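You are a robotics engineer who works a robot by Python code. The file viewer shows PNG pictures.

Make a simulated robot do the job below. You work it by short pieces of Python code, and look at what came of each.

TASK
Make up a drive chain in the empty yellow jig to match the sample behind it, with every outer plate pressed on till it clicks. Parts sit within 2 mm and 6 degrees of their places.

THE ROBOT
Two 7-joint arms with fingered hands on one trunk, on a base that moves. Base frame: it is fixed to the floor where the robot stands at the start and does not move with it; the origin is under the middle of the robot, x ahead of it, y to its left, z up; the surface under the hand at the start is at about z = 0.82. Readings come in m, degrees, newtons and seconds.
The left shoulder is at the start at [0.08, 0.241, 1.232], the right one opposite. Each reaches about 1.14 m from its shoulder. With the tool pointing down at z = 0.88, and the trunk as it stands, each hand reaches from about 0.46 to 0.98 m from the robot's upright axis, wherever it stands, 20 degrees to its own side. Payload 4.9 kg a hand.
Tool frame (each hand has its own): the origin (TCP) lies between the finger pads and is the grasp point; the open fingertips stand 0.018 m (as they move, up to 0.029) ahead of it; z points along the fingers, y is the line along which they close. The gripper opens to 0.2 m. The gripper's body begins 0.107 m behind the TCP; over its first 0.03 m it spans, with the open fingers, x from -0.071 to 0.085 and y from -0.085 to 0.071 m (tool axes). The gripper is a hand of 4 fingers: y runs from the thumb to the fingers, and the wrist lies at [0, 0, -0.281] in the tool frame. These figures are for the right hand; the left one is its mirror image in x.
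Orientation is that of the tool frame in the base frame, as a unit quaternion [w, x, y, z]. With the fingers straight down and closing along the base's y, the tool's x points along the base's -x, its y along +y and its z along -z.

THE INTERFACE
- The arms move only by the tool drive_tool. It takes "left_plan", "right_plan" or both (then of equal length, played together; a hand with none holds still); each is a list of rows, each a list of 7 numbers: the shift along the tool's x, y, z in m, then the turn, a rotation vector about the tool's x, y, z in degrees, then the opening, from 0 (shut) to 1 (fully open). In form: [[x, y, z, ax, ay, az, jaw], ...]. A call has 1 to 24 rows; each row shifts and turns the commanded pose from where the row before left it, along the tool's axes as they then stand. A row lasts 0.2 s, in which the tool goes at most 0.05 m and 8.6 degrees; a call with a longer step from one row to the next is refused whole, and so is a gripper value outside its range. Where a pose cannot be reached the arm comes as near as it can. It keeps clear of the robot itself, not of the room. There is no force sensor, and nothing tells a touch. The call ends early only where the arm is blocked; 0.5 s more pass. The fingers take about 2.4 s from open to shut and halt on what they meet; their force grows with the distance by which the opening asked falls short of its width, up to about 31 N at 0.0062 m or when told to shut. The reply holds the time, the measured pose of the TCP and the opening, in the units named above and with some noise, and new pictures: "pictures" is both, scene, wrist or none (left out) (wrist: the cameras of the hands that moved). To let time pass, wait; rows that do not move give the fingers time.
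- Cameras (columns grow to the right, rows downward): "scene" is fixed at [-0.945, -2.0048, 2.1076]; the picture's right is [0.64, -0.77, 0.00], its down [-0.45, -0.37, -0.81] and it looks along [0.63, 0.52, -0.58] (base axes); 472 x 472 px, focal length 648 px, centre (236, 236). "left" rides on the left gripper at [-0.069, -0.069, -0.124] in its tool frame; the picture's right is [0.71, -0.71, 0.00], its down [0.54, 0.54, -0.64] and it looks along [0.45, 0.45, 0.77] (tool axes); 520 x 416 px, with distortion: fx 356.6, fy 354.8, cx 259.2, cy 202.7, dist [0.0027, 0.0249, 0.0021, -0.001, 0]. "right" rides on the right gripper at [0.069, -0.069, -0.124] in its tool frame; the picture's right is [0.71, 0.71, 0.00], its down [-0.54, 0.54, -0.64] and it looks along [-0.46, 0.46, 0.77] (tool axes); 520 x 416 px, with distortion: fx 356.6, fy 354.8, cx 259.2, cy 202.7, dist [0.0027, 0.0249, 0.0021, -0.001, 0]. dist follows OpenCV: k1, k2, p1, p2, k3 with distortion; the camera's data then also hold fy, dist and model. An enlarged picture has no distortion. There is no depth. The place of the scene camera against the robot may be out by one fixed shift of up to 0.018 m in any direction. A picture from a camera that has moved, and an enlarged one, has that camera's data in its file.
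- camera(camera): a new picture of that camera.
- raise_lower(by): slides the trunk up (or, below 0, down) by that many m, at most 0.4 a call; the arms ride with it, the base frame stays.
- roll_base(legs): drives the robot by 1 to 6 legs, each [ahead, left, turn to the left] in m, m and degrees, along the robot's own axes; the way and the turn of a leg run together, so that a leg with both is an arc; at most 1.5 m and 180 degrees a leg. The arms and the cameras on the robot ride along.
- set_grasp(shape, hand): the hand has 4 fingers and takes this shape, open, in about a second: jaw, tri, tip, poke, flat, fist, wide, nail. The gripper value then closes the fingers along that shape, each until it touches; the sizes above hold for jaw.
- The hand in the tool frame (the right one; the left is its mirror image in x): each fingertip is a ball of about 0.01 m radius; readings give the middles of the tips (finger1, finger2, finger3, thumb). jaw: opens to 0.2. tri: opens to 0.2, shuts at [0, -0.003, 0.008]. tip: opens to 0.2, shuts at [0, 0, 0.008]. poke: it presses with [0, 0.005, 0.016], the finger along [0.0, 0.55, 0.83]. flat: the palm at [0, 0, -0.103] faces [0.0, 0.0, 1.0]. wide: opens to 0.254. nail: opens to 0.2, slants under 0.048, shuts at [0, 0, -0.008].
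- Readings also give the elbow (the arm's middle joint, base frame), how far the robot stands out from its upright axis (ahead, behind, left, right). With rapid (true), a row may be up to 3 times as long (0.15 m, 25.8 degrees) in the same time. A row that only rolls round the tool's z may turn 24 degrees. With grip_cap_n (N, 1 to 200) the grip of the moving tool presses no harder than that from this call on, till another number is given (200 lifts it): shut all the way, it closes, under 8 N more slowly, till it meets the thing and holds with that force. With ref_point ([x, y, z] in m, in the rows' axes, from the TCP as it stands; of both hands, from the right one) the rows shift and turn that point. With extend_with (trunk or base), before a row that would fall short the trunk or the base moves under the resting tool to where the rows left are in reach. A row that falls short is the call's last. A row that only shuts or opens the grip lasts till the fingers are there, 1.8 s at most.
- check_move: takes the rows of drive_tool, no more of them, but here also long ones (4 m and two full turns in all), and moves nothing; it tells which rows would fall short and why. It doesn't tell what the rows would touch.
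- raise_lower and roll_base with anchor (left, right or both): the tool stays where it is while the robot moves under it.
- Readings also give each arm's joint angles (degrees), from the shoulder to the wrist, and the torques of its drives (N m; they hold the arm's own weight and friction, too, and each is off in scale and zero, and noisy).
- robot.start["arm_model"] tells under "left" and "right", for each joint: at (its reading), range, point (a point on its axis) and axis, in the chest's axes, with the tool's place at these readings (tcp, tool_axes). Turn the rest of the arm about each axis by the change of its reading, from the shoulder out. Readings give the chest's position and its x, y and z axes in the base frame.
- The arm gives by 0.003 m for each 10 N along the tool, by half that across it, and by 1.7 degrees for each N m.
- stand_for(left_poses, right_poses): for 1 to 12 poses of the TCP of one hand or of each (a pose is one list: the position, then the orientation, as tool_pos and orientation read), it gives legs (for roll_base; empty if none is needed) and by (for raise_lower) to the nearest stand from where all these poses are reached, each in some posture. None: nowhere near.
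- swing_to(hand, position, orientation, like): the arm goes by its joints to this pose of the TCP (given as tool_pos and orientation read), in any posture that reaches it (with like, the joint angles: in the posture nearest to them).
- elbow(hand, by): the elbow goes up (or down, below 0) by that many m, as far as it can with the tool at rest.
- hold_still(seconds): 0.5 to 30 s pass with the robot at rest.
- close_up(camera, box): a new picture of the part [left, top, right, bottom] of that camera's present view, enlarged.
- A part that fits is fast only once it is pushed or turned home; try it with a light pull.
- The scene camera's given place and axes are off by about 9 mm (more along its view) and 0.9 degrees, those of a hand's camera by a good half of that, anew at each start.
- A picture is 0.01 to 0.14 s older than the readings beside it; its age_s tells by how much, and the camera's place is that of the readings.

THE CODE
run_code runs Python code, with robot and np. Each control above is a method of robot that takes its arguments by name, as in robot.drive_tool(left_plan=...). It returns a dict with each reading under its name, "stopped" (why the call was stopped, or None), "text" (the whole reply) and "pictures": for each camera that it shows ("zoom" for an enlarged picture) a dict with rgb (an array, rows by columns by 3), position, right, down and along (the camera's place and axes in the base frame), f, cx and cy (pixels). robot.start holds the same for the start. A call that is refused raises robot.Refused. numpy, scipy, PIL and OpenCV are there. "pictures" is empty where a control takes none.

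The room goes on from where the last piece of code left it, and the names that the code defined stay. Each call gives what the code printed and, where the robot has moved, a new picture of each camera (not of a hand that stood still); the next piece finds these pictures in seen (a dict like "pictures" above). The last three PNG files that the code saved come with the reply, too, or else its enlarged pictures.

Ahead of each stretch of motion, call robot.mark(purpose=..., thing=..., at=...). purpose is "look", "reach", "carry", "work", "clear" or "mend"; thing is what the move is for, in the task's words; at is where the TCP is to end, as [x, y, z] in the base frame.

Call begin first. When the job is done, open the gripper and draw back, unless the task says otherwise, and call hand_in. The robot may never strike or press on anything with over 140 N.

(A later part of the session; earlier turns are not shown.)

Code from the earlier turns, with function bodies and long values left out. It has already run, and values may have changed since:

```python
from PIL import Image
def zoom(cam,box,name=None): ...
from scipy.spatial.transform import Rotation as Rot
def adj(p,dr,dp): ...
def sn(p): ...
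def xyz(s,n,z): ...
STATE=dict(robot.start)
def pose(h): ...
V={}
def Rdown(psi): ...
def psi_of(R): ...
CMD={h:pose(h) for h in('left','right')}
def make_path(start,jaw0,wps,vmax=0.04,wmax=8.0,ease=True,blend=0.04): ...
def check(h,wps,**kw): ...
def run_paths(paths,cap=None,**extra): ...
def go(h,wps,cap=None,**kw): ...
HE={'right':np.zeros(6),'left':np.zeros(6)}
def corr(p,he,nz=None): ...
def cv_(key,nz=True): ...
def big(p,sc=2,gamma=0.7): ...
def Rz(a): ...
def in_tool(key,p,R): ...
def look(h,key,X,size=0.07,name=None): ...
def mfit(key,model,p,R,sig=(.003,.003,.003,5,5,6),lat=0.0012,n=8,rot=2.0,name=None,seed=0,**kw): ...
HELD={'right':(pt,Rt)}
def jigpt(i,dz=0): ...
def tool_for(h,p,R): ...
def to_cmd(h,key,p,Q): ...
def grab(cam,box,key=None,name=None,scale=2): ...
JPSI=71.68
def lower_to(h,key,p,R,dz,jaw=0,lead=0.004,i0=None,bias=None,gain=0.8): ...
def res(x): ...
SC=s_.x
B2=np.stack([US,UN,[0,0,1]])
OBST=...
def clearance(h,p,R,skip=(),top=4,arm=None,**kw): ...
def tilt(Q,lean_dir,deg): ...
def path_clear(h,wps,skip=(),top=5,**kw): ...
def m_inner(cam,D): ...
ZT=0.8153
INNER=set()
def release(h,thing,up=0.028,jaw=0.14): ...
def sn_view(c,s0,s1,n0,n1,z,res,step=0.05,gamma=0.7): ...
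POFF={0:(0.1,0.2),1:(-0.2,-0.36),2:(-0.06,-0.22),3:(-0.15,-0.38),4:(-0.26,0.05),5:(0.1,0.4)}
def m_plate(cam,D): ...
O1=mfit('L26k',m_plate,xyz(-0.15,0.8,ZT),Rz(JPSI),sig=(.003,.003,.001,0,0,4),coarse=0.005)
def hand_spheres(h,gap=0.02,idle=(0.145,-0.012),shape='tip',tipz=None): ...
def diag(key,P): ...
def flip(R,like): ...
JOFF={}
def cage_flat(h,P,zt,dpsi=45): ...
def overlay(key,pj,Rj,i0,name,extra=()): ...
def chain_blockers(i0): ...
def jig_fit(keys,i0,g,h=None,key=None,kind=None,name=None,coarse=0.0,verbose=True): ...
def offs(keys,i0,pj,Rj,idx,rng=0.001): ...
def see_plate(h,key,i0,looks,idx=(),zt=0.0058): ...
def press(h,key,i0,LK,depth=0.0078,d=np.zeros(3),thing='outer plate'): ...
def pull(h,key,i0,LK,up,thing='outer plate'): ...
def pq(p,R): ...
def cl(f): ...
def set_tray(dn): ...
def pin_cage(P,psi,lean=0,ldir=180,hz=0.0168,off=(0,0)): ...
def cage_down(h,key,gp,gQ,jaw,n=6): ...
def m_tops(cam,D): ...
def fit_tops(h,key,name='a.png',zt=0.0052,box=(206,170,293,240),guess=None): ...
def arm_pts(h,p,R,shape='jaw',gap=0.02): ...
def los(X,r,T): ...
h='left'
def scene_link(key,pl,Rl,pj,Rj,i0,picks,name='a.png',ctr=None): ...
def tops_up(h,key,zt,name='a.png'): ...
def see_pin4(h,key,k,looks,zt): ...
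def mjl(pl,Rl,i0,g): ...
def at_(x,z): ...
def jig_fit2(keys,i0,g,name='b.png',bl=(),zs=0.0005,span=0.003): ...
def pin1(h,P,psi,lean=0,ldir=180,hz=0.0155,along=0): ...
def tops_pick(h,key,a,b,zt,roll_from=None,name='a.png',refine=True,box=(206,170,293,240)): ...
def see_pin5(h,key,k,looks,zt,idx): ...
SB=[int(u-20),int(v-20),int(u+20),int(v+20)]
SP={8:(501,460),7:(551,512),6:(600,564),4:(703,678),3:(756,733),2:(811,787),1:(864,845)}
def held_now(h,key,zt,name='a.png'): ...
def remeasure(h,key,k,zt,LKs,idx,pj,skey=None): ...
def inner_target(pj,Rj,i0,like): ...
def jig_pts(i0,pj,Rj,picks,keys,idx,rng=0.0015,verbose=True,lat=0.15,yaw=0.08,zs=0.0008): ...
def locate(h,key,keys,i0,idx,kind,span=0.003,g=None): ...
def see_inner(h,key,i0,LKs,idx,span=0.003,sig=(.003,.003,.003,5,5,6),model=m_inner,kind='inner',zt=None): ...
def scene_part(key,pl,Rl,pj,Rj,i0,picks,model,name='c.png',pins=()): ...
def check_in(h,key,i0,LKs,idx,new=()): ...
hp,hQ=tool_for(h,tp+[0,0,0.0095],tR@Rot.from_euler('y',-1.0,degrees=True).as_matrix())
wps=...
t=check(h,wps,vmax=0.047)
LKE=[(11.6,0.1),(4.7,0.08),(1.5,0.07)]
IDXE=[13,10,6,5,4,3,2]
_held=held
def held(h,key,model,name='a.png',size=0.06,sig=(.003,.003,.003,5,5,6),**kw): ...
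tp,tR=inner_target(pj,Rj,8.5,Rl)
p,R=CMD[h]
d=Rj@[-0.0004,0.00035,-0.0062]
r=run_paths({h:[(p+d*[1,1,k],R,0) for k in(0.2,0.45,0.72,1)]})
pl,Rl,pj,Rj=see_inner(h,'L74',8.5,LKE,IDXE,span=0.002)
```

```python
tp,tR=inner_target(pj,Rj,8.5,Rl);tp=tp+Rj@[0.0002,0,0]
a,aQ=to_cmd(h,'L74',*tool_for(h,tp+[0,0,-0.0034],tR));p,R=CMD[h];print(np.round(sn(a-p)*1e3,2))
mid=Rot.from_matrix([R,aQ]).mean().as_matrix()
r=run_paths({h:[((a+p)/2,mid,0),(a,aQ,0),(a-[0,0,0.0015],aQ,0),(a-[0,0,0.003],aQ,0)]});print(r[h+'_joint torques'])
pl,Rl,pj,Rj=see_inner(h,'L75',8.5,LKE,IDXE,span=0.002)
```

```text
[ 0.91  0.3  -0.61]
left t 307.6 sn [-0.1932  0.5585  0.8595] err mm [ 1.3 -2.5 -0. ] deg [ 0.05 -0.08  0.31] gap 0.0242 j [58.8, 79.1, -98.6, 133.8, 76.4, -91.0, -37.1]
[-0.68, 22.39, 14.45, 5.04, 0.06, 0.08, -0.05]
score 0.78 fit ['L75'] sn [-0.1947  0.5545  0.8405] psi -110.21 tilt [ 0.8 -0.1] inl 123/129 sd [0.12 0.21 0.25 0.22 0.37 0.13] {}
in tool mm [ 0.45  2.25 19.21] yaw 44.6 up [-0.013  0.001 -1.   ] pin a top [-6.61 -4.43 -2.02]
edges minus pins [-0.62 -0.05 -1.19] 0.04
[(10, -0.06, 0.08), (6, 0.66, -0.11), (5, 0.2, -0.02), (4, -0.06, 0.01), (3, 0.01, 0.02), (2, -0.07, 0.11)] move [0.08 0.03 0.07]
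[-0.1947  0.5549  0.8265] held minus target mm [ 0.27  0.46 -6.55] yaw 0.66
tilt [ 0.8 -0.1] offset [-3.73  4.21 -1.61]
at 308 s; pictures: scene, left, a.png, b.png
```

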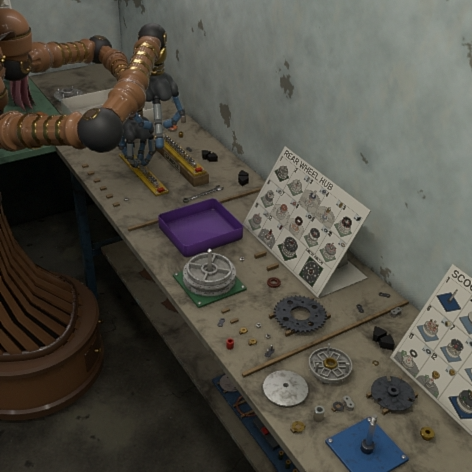

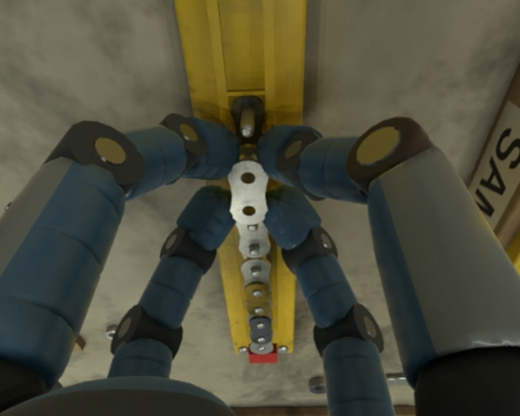

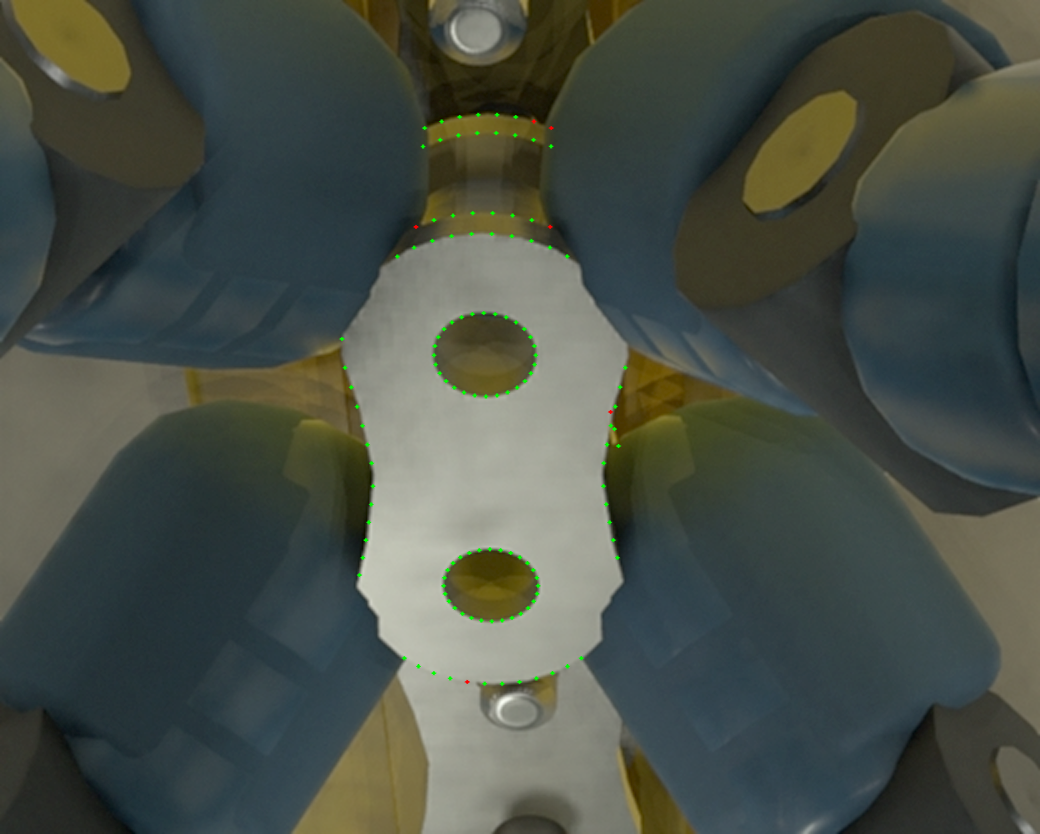

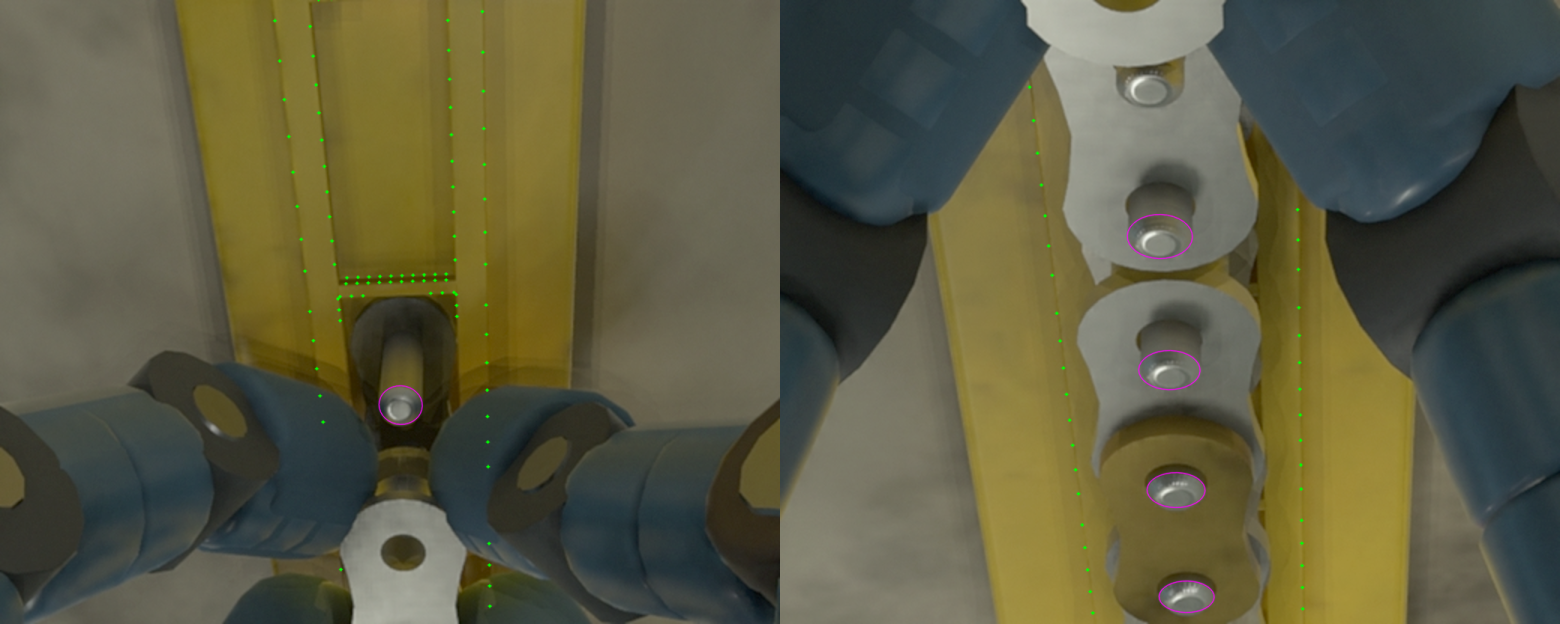

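```python
p,R=CMD[h];d=Rj@[-0.0001,-0.0003,-0.005]
r=run_paths({h:[(p+d*[1,1,k],R,0) for k in(0.35,0.7,1)]});print(r[h+'_joint torques'],r[h+'_fingertips'])
r=release(h,'inner link',up=0.028,jaw=0.19)
INNER.add(4)
pj,Rj,o=check_in(h,'L76',8.5,LKE,[13,6,5,4,3,2],(5,6,7,8,9,10))
```

```text
left t 308.6 sn [-0.1923  0.5598  0.8545] err mm [ 2.6 -1.9 -0. ] deg [ 0.05 -0.08  0.31] gap 0.0242 j [58.8, 78.8, -99.2, 133.5, 75.8, -90.8, -37.3]
[-0.61, 22.78, 14.52, 4.83, 0.09, 0.09, -0.06] [[-0.0186, 0.0002, 0.0069], [0.0001, 0.0201, 0.0064], [0.0199, -0.0007, 0.0071], [0.0001, -0.0201, 0.0073]]
left t 310.8 sn [-0.1929  0.5583  0.882 ] err mm [ 1.  -2.  -0.5] deg [ 0.08 -0.24  0.31] gap 0.0381 j [58.6, 80.3, -95.6, 134.2, 79.3, -92.3, -36.9]
edges minus pins [-1.04  0.38 -3.32] 0.23
[(6, 0.03, -0.2), (5, 1.07, -0.17), (4, -0.61, 0.09), (3, -0.91, -0.01), (2, 0.04, 0.11)] move [-0.12 -0.02 -0.13]
score 0.26 fit ['L76'] sn [-0.1858  0.5558  0.8373] psi 72.92 tilt [-0.6  1.5] inl 69/112 sd [0.1  0.22 0.37 0.36 0.29 0.24] {}
seat [-1.58  0.11  2.82] yaw 1.1
L76 {5: (1.46, -0.04), 6: (0.28, -0.12), 7: (-1.02, -0.04), 8: (-0.87, -0.6), 9: (1.69, -1.33), 10: (-0.7, -0.85)}
at 311 s; pictures: scene, left, b.png, a.png
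```

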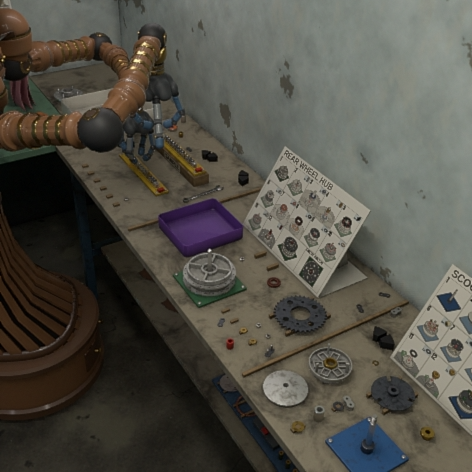

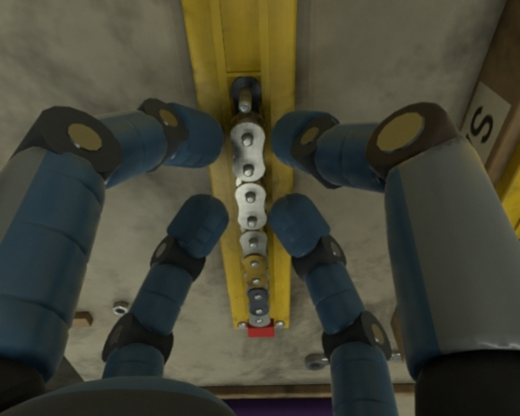

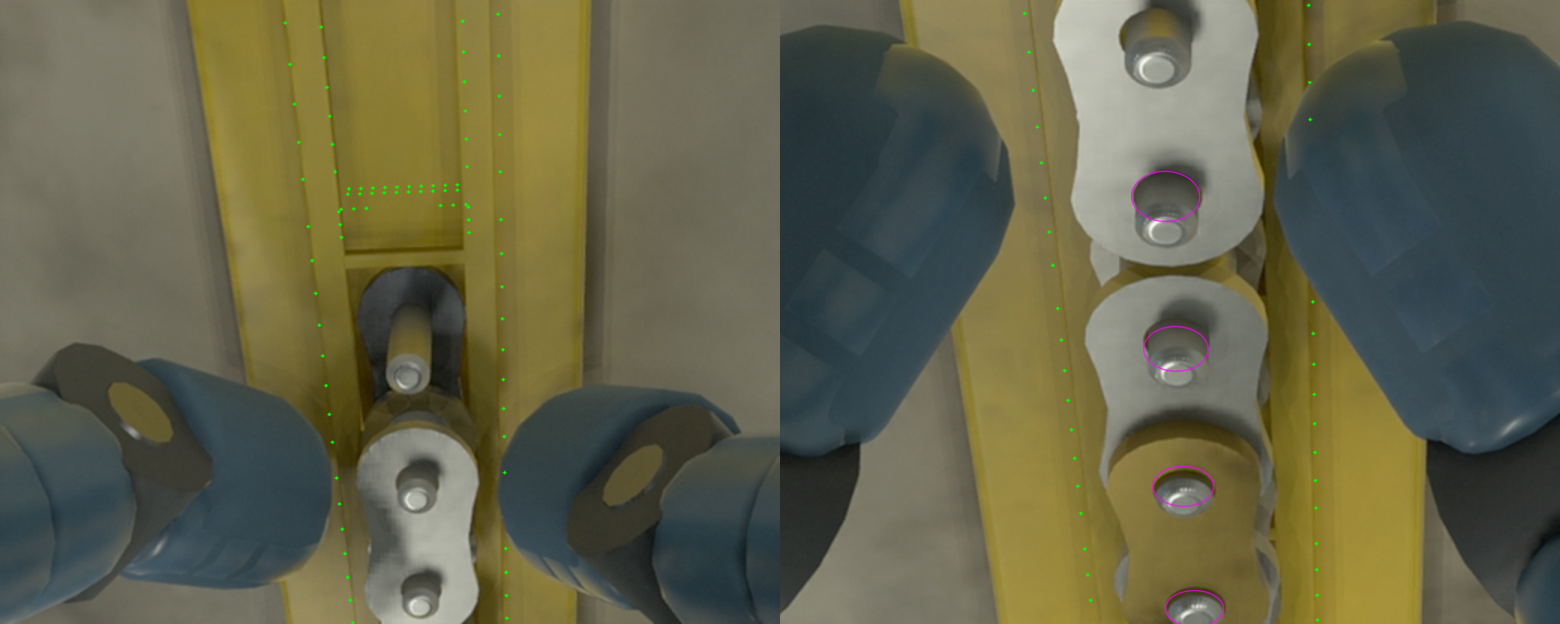

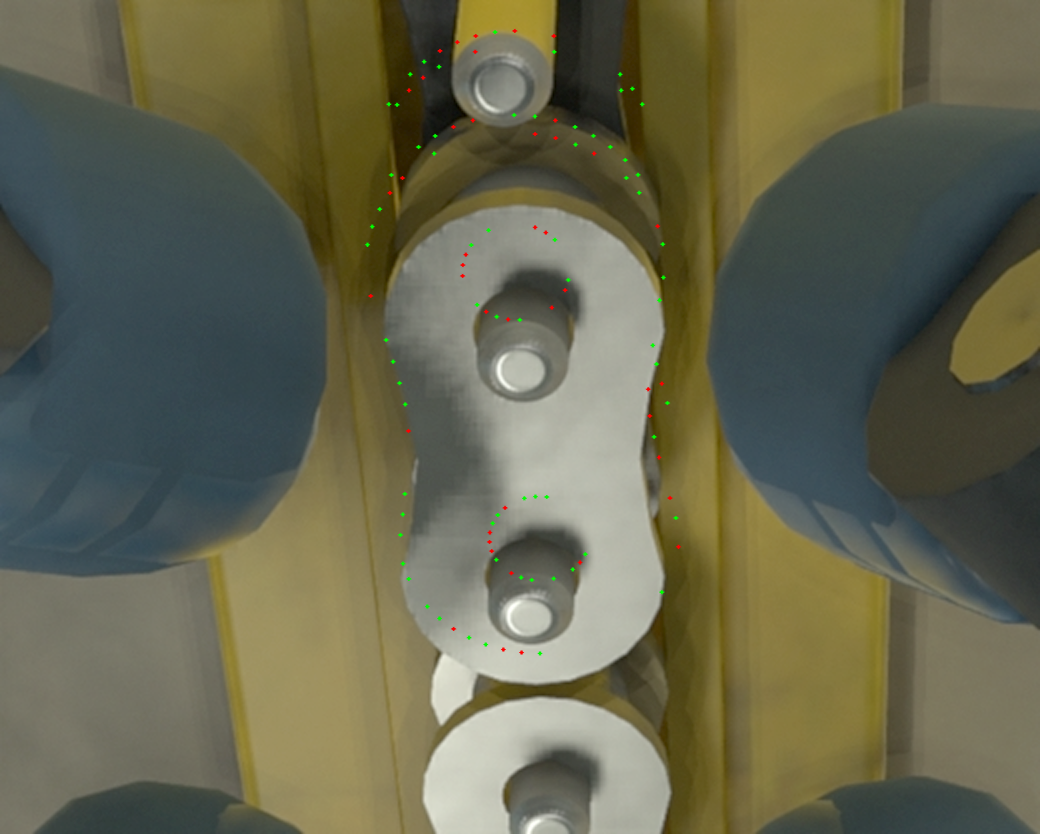

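```python
JOFF[h]=xyz(0.0028,-0.0042,0)
pj,Rj,o=check_in(h,'L76',8.5,LKE,[10,7,6,4,3,2],(5,6,7,8,9,10))
print(JOFF,sn(jigpt(8.5)))
```

```text
edges minus pins [-0.7   0.04 -1.37] 0.10
[(10, -0.06, -0.0), (7, 0.26, -0.4), (6, 0.59, -0.06), (4, -0.08, 0.06), (3, -0.0, 0.0), (2, -0.03, 0.1)] move [ 0.06 -0.    0.05]
score 0.69 fit ['L76'] sn [-0.1947  0.5555  0.8286] psi 70.42 tilt [-0.2 -0.1] inl 140/159 sd [0.09 0.14 0.23 0.18 0.27 0.14] {}
seat [-0.11 -0.28  1.55] yaw -1.5
L76 {5: (0.83, 0.13), 6: (0.74, 0.03), 7: (0.36, -0.22), 8: (0.29, 0.09), 9: (0.44, -0.61), 10: (0.27, -0.53)}
{'left': array([-0.00338565,  0.00351723,  0.        ]), 'right': array([ 5.15321915e-05,  8.25564571e-04, -0.00000000e+00])} [-0.19691517  0.55952316  0.8247    ]
at 311 s; pictures: b.png, a.png
```

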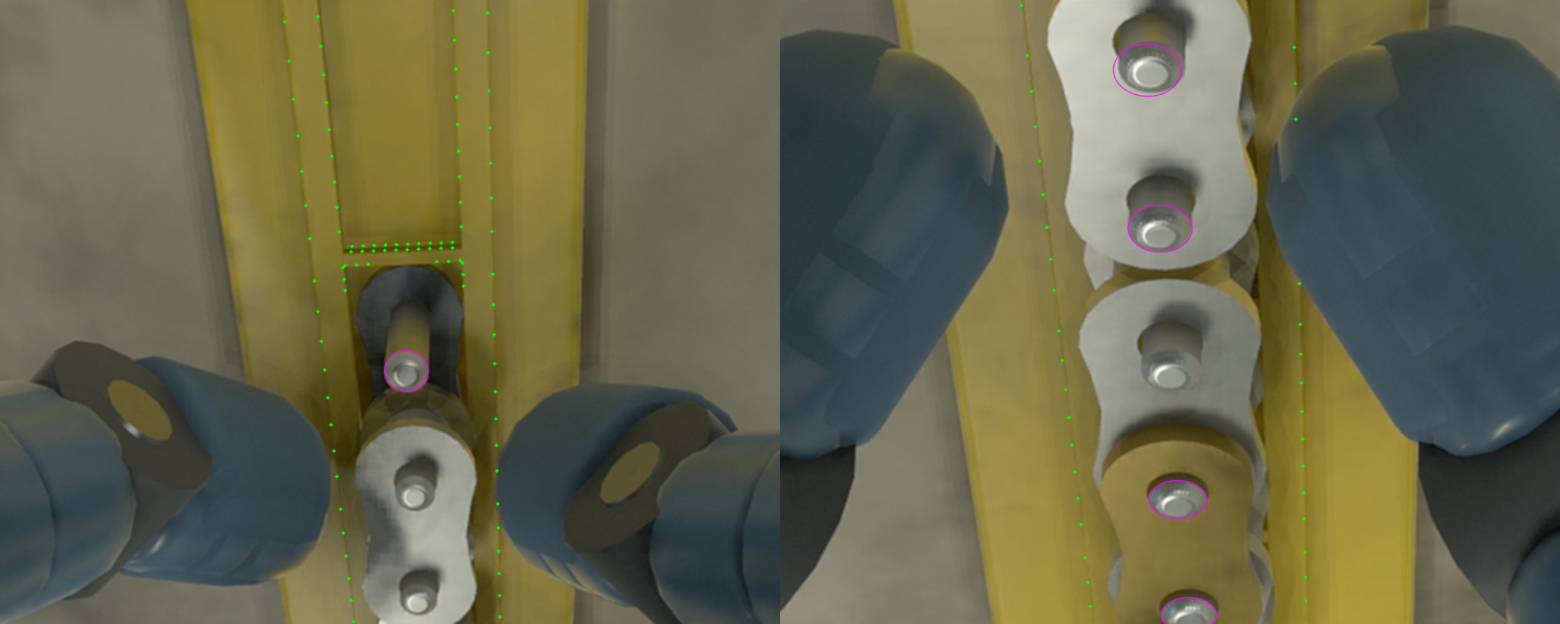

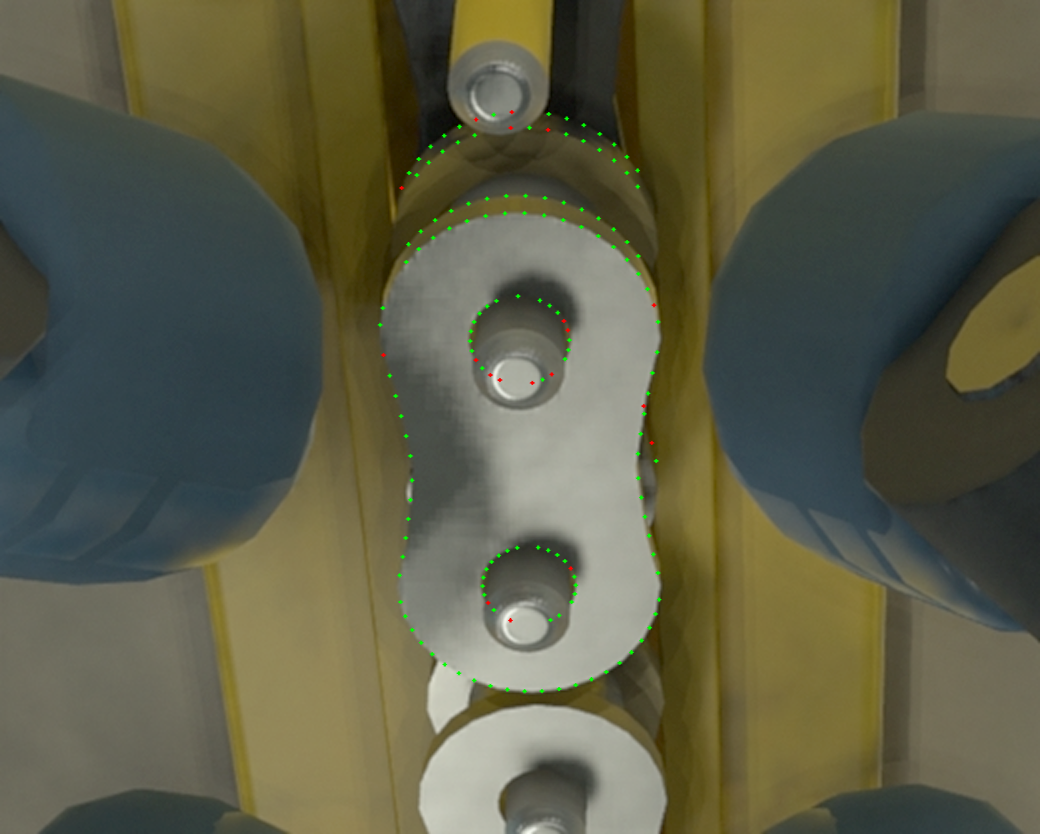

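```python
POFF.update({5:(0.2,0.1),6:(0.2,0.03),7:(0.3,-0.2),8:(0.3,0.05),9:(0.42,-0.6),10:(0.4,-0.55)})
print(np.round(sn(O1[0]),4),psi_of(O1[1]))
for k in('sample','sample chain','rubber1','rubber2','poster','poster leg','poster2','hub','axle','strip','jig','jig pins'):
    f=OBST[k];print(k,[ (np.round(c.cell_contents,3).tolist() if not isinstance(c.cell_contents,tuple) else [cl(g) if callable(g) else g for g in c.cell_contents]) for c in (f.__closure__ or [])])
for lean in(0,8,12,16,20):
    for dpsi in(0,-15,15):
        Q=tilt(Rdown(psi_of(O1[1])+dpsi),0,lean);p=O1[0]-Q@[0,0,0.0052]+[0,0,0.013*np.sin(np.radians(lean))]
        print(lean,dpsi,clearance('right',p,Q,gap=0.026,shape='nail'))
for n in(0.83,0.84,0.85):
    for s in(-0.15,-0.17): print(s,n,clearance('right',xyz(s,n,ZT+0.0052),Rdown(71.7),gap=0.026,shape='nail',top=5))
print(clearance('left',*cage_flat('left',O1,0.0233,-135),gap=0.025,shape='jaw'),clearance('left',*cage_flat('left',O1,0.0233,-45),gap=0.025,shape='jaw'))
```

```text
[-0.1501  0.799   0.8171] 72.69405021494602
sample [0.688, 0.746, -0.405, -0.065, 0.866]
sample chain [0.705, 0.729, -0.4, -0.1, 0.886]
rubber1 [[[np.float64(0.84), np.float64(0.022), np.float64(-0.268), np.float64(0.837)], [np.float64(0.832), np.float64(0.022), np.float64(-0.235), np.float64(0.837)]]]
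rubber2 [[[np.float64(0.876), np.float64(0.022), np.float64(-0.441), np.float64(0.837)], [np.float64(0.863), np.float64(0.023), np.float64(-0.474), np.float64(0.837)]]]
poster []
poster leg []
poster2 []
hub [0.475, 0.085, -0.865, 0.9]
axle [0.475, 0.008, -0.865, 0.97]
strip [0.36, 0.945, -0.554, -0.541, 0.827]
jig [0.534, 0.586, -0.4, -0.07, 0.828]
jig pins []
0 0 sample -22 sample chain -18 table 2 rubber1 9
0 -15 sample -22 sample chain -16 table 2 bush 2
0 15 sample -22 sample chain -15 rubber1 -13 table 2
8 0 sample -17 sample chain -10 table -1 rubber1 6
8 -15 sample -15 sample chain -8 table -0 bush 2
8 15 rubber1 -17 sample -15 sample chain -7 table -0
12 0 sample -14 sample chain -6 table -3 rubber1 5
12 -15 sample -12 sample chain -4 table -3 bush 2
12 15 rubber1 -17 sample -12 sample chain -3 table -3
16 0 sample -9 table -6 sample chain -1 rubber1 4
16 -15 sample -8 table -6 sample chain 1 bush 1
16 15 rubber1 -17 sample -8 table -5 sample chain 2
20 0 table -9 wall -8 sample -4 rubber1 3
20 -15 wall -8 table -8 sample -3 bush 1
20 15 rubber1 -18 wall -8 table -8 sample -3
-0.15 0.83 rubber1 -9 sample -4 table 0 bush 4 bear 10
-0.17 0.83 bush -11 sample -4 table 0 rubber1 4 sample chain 13
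-0.15 0.84 rubber1 -12 table 0 sample 6 bush 7 bear 13
-0.17 0.84 bush -4 table 0 rubber1 3 sample 6 wall 21
-0.15 0.85 rubber1 -9 table 0 wall 11 bush 13 sample 16
-0.17 0.85 table 0 rubber1 4 bush 5 wall 11 sample 16
table 1 sample 2 sample chain 10 rubber1 28 sample 0 table 1 sample chain 8 rubber1 28
at 311 s; pictures: none, as the robot has not moved
```

```python
ims=[sn_view(corr(V[k],HE['left']),-0.36,0.12,0.60,0.95,ZT+0.002,0.0005) for k in('L26_n',)]
Image.fromarray(ims[0]).save('a.png')
Image.fromarray(sn_view(adj(zoom('scene',[130,100,250,200]),SC[:3],SC[3:6]),-0.36,0.12,0.60,0.95,ZT+0.002,0.0005)).save('b.png')
def clr_num(h,p,R,skip=(),**kw):
    C,r=hand_spheres(h,**kw);P=(C@R.T+p)@B2.T;o={k:float((f(P)-r).min()) for k,f in OBST.items() if k not in skip};k=min(o,key=o.get);return o[k],k
def nail_clear(h,s,n,psi,idles=((0.145,-0.012),(0.133,-0.003),(0.121,0.004))):
    return min(clr_num(h,xyz(s,n,ZT+0.0052),Rdown(psi),gap=0.026,shape='nail',idle=i) for i in idles)
out=[]
for s in np.arange(-0.20,-0.079,0.01):
    for n in np.arange(0.80,0.871,0.01):
        for psi in range(20,125,10):
            c=nail_clear('right',s,n,psi)
            if c[0]>0.002: out.append((round(c[0]*1e3),round(s,3),round(n,3),psi,c[1],round(np.hypot(s+0.15,n-0.799)*1e3)))
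print(sorted(out,reverse=True)[:25])
```

```text
[(15, np.float64(-0.1), np.float64(0.84), 100, 'sample', 65), (15, np.float64(-0.11), np.float64(0.84), 100, 'sample', 57), (15, np.float64(-0.15), np.float64(0.84), 100, 'sample', 41), (15, np.float64(-0.16), np.float64(0.84), 100, 'sample', 42), (14, np.float64(-0.17), np.float64(0.84), 100, 'rubber1', 46), (13, np.float64(-0.16), np.float64(0.85), 100, 'bush', 52), (12, np.float64(-0.08), np.float64(0.83), 110, 'sample', 77), (12, np.float64(-0.09), np.float64(0.83), 110, 'sample', 68), (12, np.float64(-0.1), np.float64(0.83), 110, 'sample', 59), (12, np.float64(-0.11), np.float64(0.83), 110, 'sample', 51), (12, np.float64(-0.12), np.float64(0.84), 100, 'bush', 51), (12, np.float64(-0.12), np.float64(0.83), 110, 'sample', 43), (12, np.float64(-0.14), np.float64(0.84), 100, 'bush', 42), (12, np.float64(-0.17), np.float64(0.85), 100, 'rubber1', 55), (11, np.float64(-0.09), np.float64(0.84), 100, 'bear', 73), (11, np.float64(-0.09), np.float64(0.84), 50, 'rubber1', 73), (11, np.float64(-0.13), np.float64(0.84), 100, 'bush', 46), (11, np.float64(-0.13), np.float64(0.83), 110, 'sample', 37), (10, np.float64(-0.1), np.float64(0.85), 40, 'wall', 71), (10, np.float64(-0.11), np.float64(0.85), 40, 'wall', 65), (10, np.float64(-0.19), np.float64(0.85), 40, 'wall', 65), (10, np.float64(-0.2), np.float64(0.85), 40, 'rubber1', 71), (9, np.float64(-0.08), np.float64(0.84), 50, 'spacer', 81), (9, np.float64(-0.12), np.float64(0.85), 40, 'rubber1', 59), (9, np.float64(-0.18), np.float64(0.85), 40, 'rubber1', 59)]
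at 311 s; pictures: a.png, b.png
```

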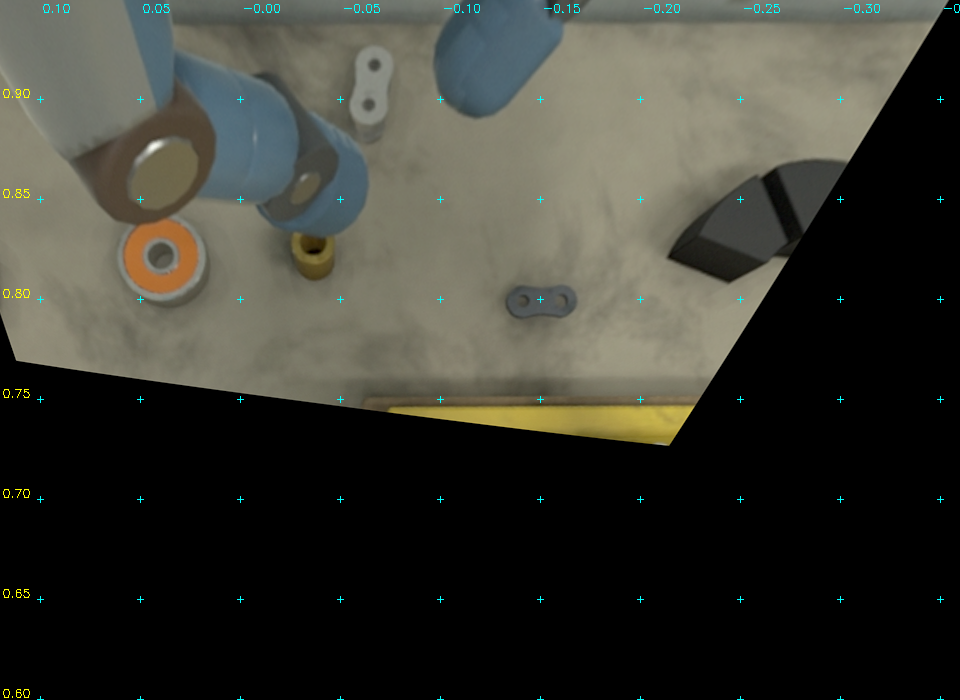

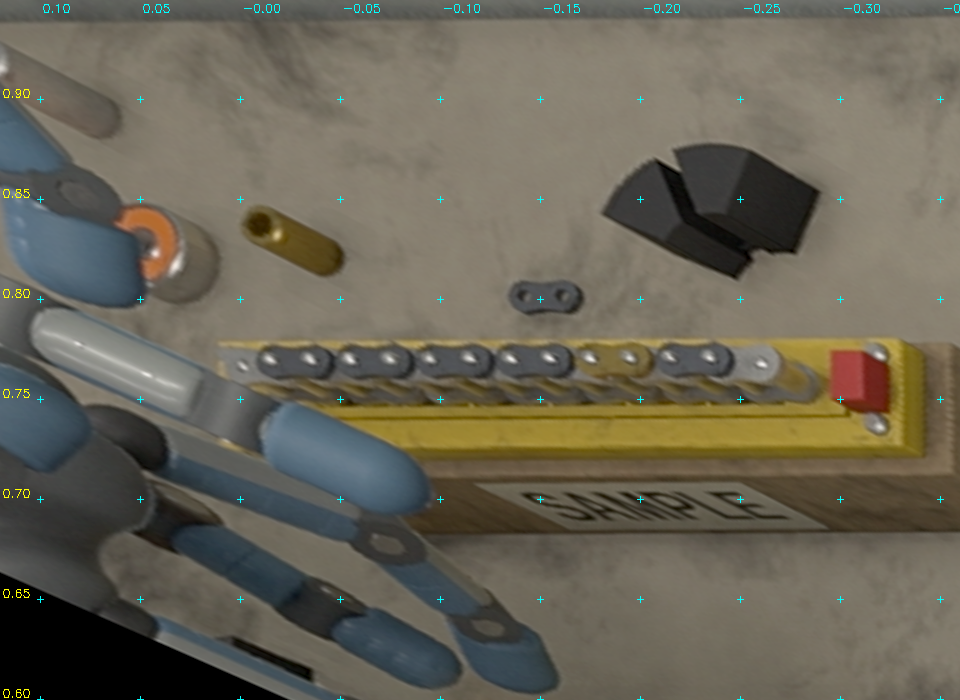

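```python
h='left';O1=(np.r_[O1[0][:2],ZT]+xyz(0.001,-0.002,0),flip(O1[1],Rz(-107)))
gp,gQ=cage_flat(h,O1,0.0233,45);print(psi_of(gQ));hov=gp+xyz(0,0.004,0.016)
p,R=CMD[h]
wps=[(xyz(-0.19,0.60,0.935),R,0.17),(xyz(-0.152,0.795,0.935),gQ,0.125),(hov,gQ,0.125,0.022)]
print(path_clear(h,wps,shape='jaw'));t=check(h,wps);assert 'every row is in reach' in t,t
robot.mark(purpose='reach',thing='outer plate behind the sample',at=list(gp))
go(h,wps)
look(h,'L77',O1[0],0.07)
O1=mfit('L77',m_plate,*O1,sig=(.003,.003,.002,0,0,3),name='a.png',coarse=0.005);diag('L77',O1)
Image.fromarray(big(V['L77_n'])).save('b.png')
```

```text
-62.305949785054004
12 rows; sample 12 sample chain 15 jig pins 23 rubber1 36 jig 41
left t 313.6 sn [-0.1491  0.8047  0.8543] err mm [ 2.3 -1.7 -0.3] deg [0.   0.   0.04] gap 0.024 j [57.3, 80.7, -93.1, 98.9, 80.1, -88.1, -67.4]
score 0.83 fit ['L77'] sn [-0.1483  0.7958  0.8158] psi -107.35 tilt [0. 0.] inl 117/123 sd [0.05 0.11 0.2  0.14] {}
in tool [-4.51  3.94 37.29] hand axis in link axes [ 1.32  5.58 25.79] yaw 45.1 up [ 0.001  0.003 -1.   ]
at 314 s; pictures: scene, left, a.png, b.png
```

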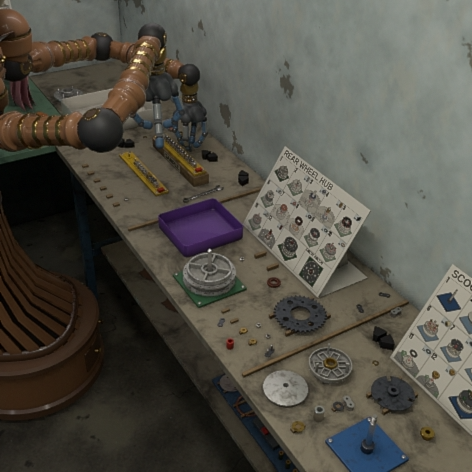

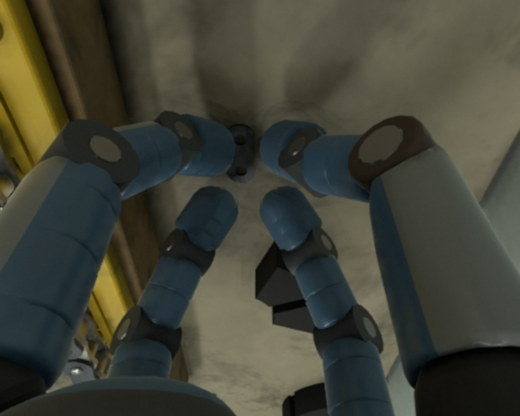

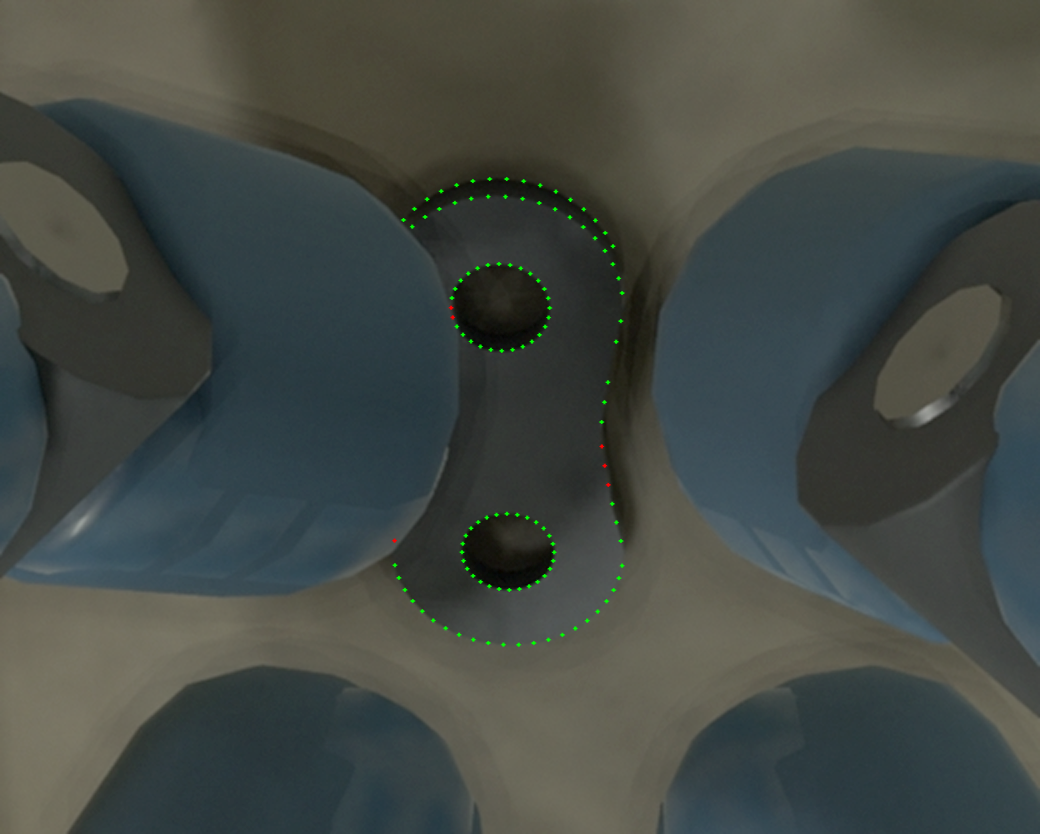

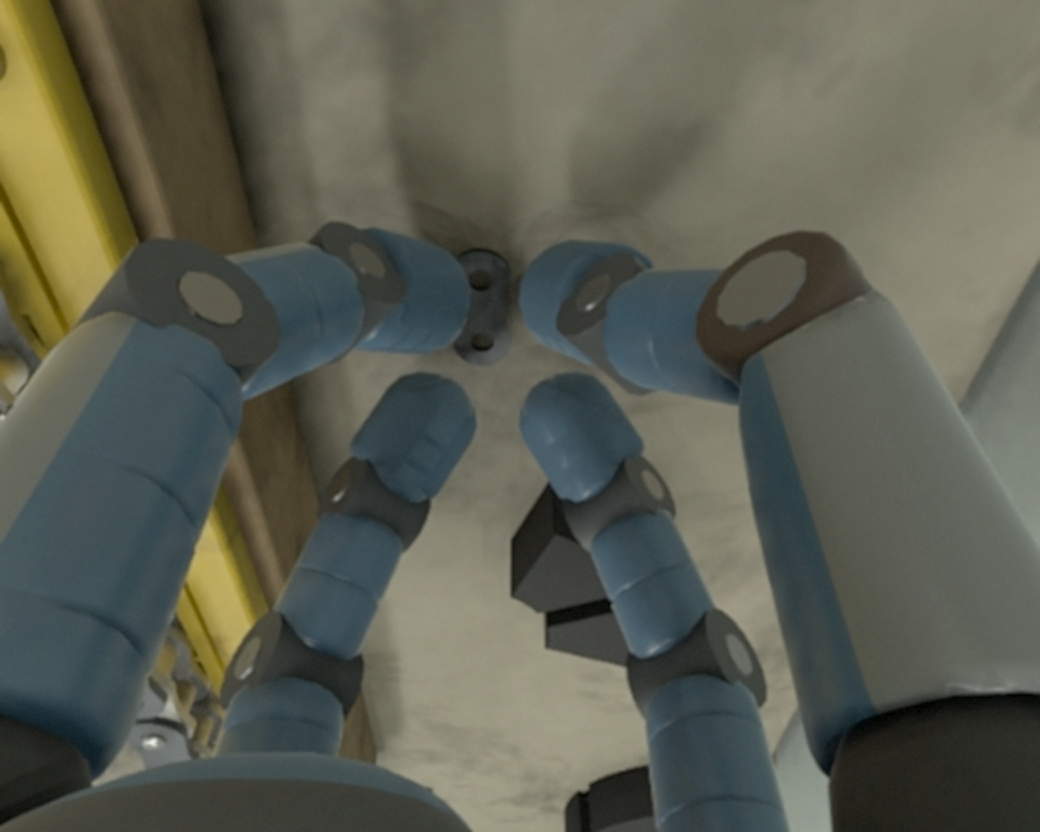

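```python
gp,gQ=cage_flat(h,O1,0.0229,45);gp=gp+xyz(0,0.0008,0)
cage_down(h,'L77',gp,gQ,0.125,n=4)
look(h,'L78',O1[0],0.07)
O1=mfit('L78',m_plate,*O1,sig=(.003,.003,.002,0,0,3),name='a.png',coarse=0.002);diag('L78',O1);print(STATE['left_joint torques'])
```

```text
left t 314.7 sn [-0.1481  0.8003  0.8395] err mm [ 2.1 -1.5 -0.7] deg [ 0.01 -0.11 -0.04] gap 0.024 j [57.5, 79.8, -94.1, 99.3, 78.7, -87.6, -66.9]
[[-0.0217, 0.0, 0.0084], [0.0001, 0.0223, 0.0075], [0.022, 0.0002, 0.0079], [0.0004, -0.0225, 0.0082]]
score 0.86 fit ['L78'] sn [-0.1482  0.7973  0.8161] psi -107.31 tilt [0. 0.] inl 116/123 sd [0.05 0.12 0.19 0.13] {}
in tool [-0.9   2.39 23.76] hand axis in link axes [-1.000e-02  1.860e+00  1.226e+01] yaw 45.0 up [-0.    -0.006 -1.   ]
[-0.34, 28.59, 16.56, 4.06, -0.04, 0.13, -0.02]
at 315 s; pictures: scene, left, a.png
```

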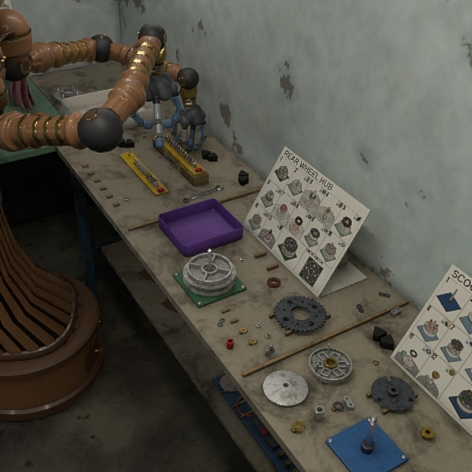

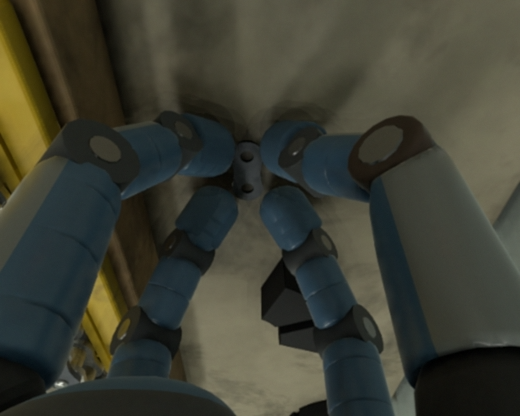

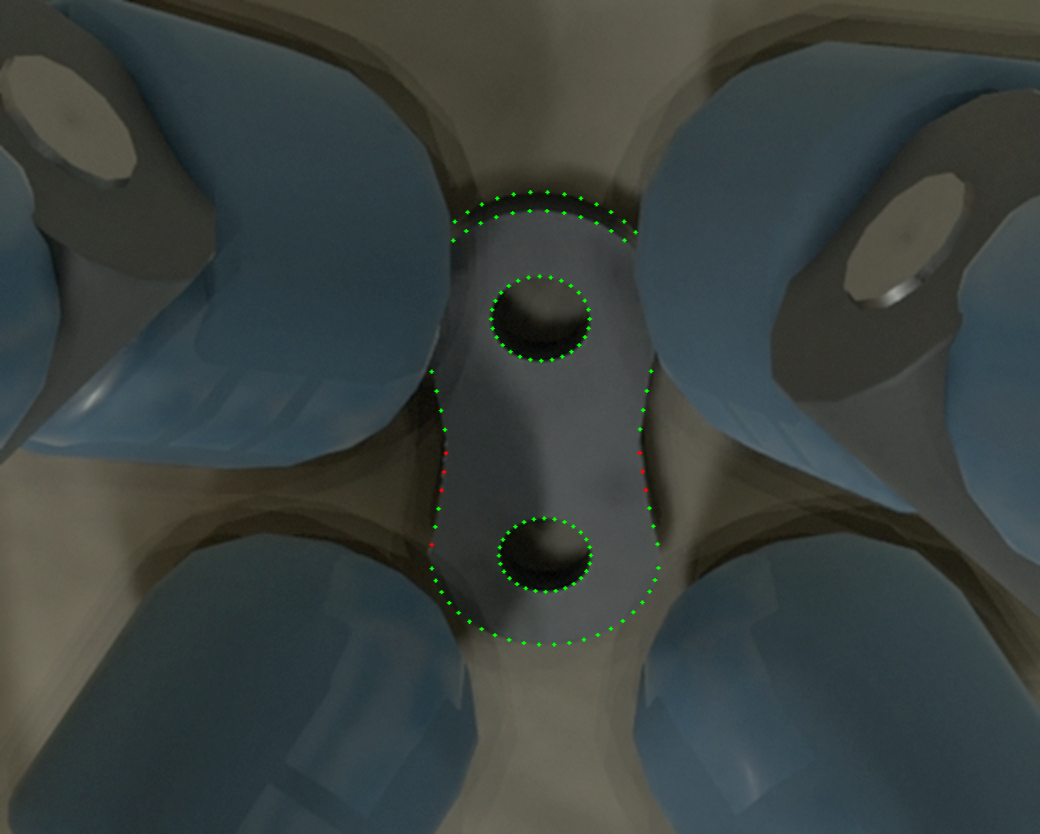

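```python
p,R=CMD[h];p=p-[0,0,0.0002];d=xyz(-0.004,0.0395,0)
robot.mark(purpose='work',thing='slide the outer plate clear of the sample',at=list(p+d))
path=[(p,R,0.10),(p,R,0.085)]+[(p+d*a,Rz(35*b)@R,0.085) for a,b in[(0.08,0),(0.24,0.08),(0.42,0.24),(0.6,0.44),(0.77,0.64),(0.91,0.84),(1,1)]]
print(min(clr_num(h,q,Q_,gap=0.018,shape='jaw') for q,Q_,j in path))
r=run_paths({h:path},cap=2);print(r[h+'_fingertips'])
t,Q_=pose(h);g=(O1[0]+d,Rz(28)@O1[1]);look(h,'L79',g[0],0.07)
O1=mfit('L79',m_plate,*g,sig=(.003,.003,.002,0,0,6),name='a.png',coarse=0.003,rot=4);diag('L79',O1);
```

```text
(0.0019461051932457354, 'sample')
left t 317.7 sn [-0.1512  0.8401  0.8386] err mm [ 2.6 -0.8 -1.4] deg [0.22 0.15 0.08] gap 0.0161 j [54.4, 78.4, -91.4, 91.2, 78.3, -89.0, -37.4]
[[-0.0175, 0.0001, 0.0072], [0.0002, 0.0175, 0.0083], [0.0174, 0.0012, 0.0084], [0.0005, -0.0178, 0.0079]]
score 0.67 fit ['L79'] sn [-0.1497  0.833   0.8166] psi -92.03 tilt [0. 0.] inl 76/84 sd [0.05 0.16 0.27 0.22] {}
in tool [-5.94  0.13 23.67] hand axis in link axes [ 3.57  5.39 12.13] yaw 64.7 up [-0.005 -0.003 -1.   ]
at 318 s; pictures: scene, left, a.png
```

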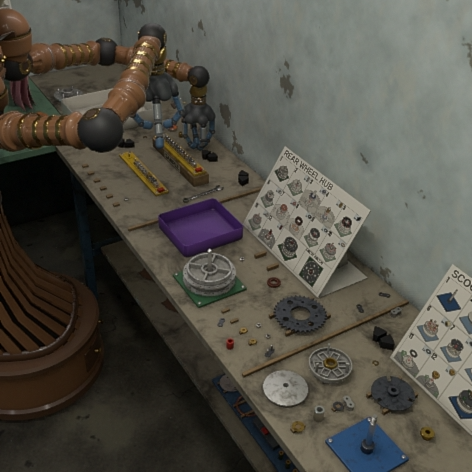

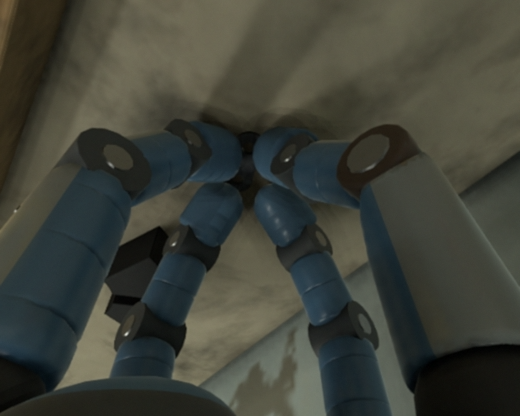

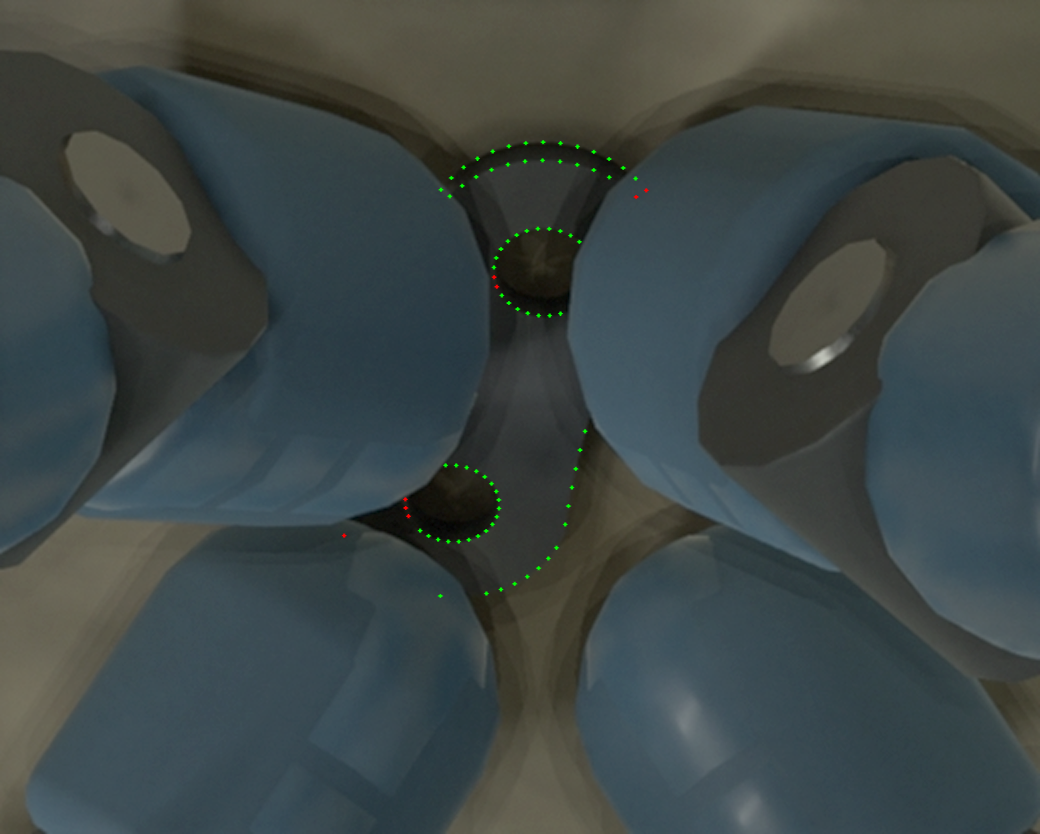

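```python
for n in(0.8365,0.841):
    print(n,[(psi,round(nail_clear('right',-0.152,n,psi)[0]*1e3),nail_clear('right',-0.152,n,psi)[1]) for psi in(85,88,92,96,100,105)])
p,R=CMD[h];print(clearance(h,p+xyz(0,0.004,0),Rz(14)@R,gap=0.018,shape='jaw'))
```

```text
0.8365 [(85, -12, 'rubber1'), (88, -7, 'rubber1'), (92, 1, 'rubber1'), (96, 8, 'rubber1'), (100, 12, 'sample'), (105, 13, 'sample')]
0.841 [(85, -12, 'bush'), (88, -6, 'bush'), (92, 2, 'bush'), (96, 9, 'bush'), (100, 16, 'sample'), (105, 16, 'wall')]
table 1 rubber1 20 sample 25 wall 33
at 318 s; pictures: none, as the robot has not moved
```

```python
p=p-[0,0,0.0004];d=xyz(0,0.003,0)
r=run_paths({h:[(p+d*k,Rz(15*k)@R,0.085) for k in(0.35,0.75,1)]},cap=2);print(r[h+'_fingertips'])
g=(O1[0]+d,Rz(12)@O1[1]);look(h,'L80',g[0],0.07)
O1=mfit('L80',m_plate,*g,sig=(.003,.003,.002,0,0,6),name='a.png',coarse=0.003,rot=4);diag('L80',O1);
```

```text
left t 318.8 sn [-0.1519  0.8424  0.8393] err mm [ 1.8 -1.3 -0.3] deg [0.08 0.05 0.56] gap 0.0163 j [54.3, 77.6, -90.7, 90.7, 77.4, -89.5, -22.4]
[[-0.0175, 0.0001, 0.0072], [0.0002, 0.0175, 0.0083], [0.0174, 0.0012, 0.0084], [0.0005, -0.0178, 0.0079]]
score 0.68 fit ['L80'] sn [-0.1511  0.8331  0.816 ] psi -89.63 tilt [0. 0.] inl 64/68 sd [0.15 0.24 0.48 0.26] {}
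in tool [-7.89 -1.19 23.65] hand axis in link axes [ 3.92  7.65 12.13] yaw 77.7 up [-0.002 -0.001 -1.   ]
at 319 s; pictures: scene, left, a.png
```

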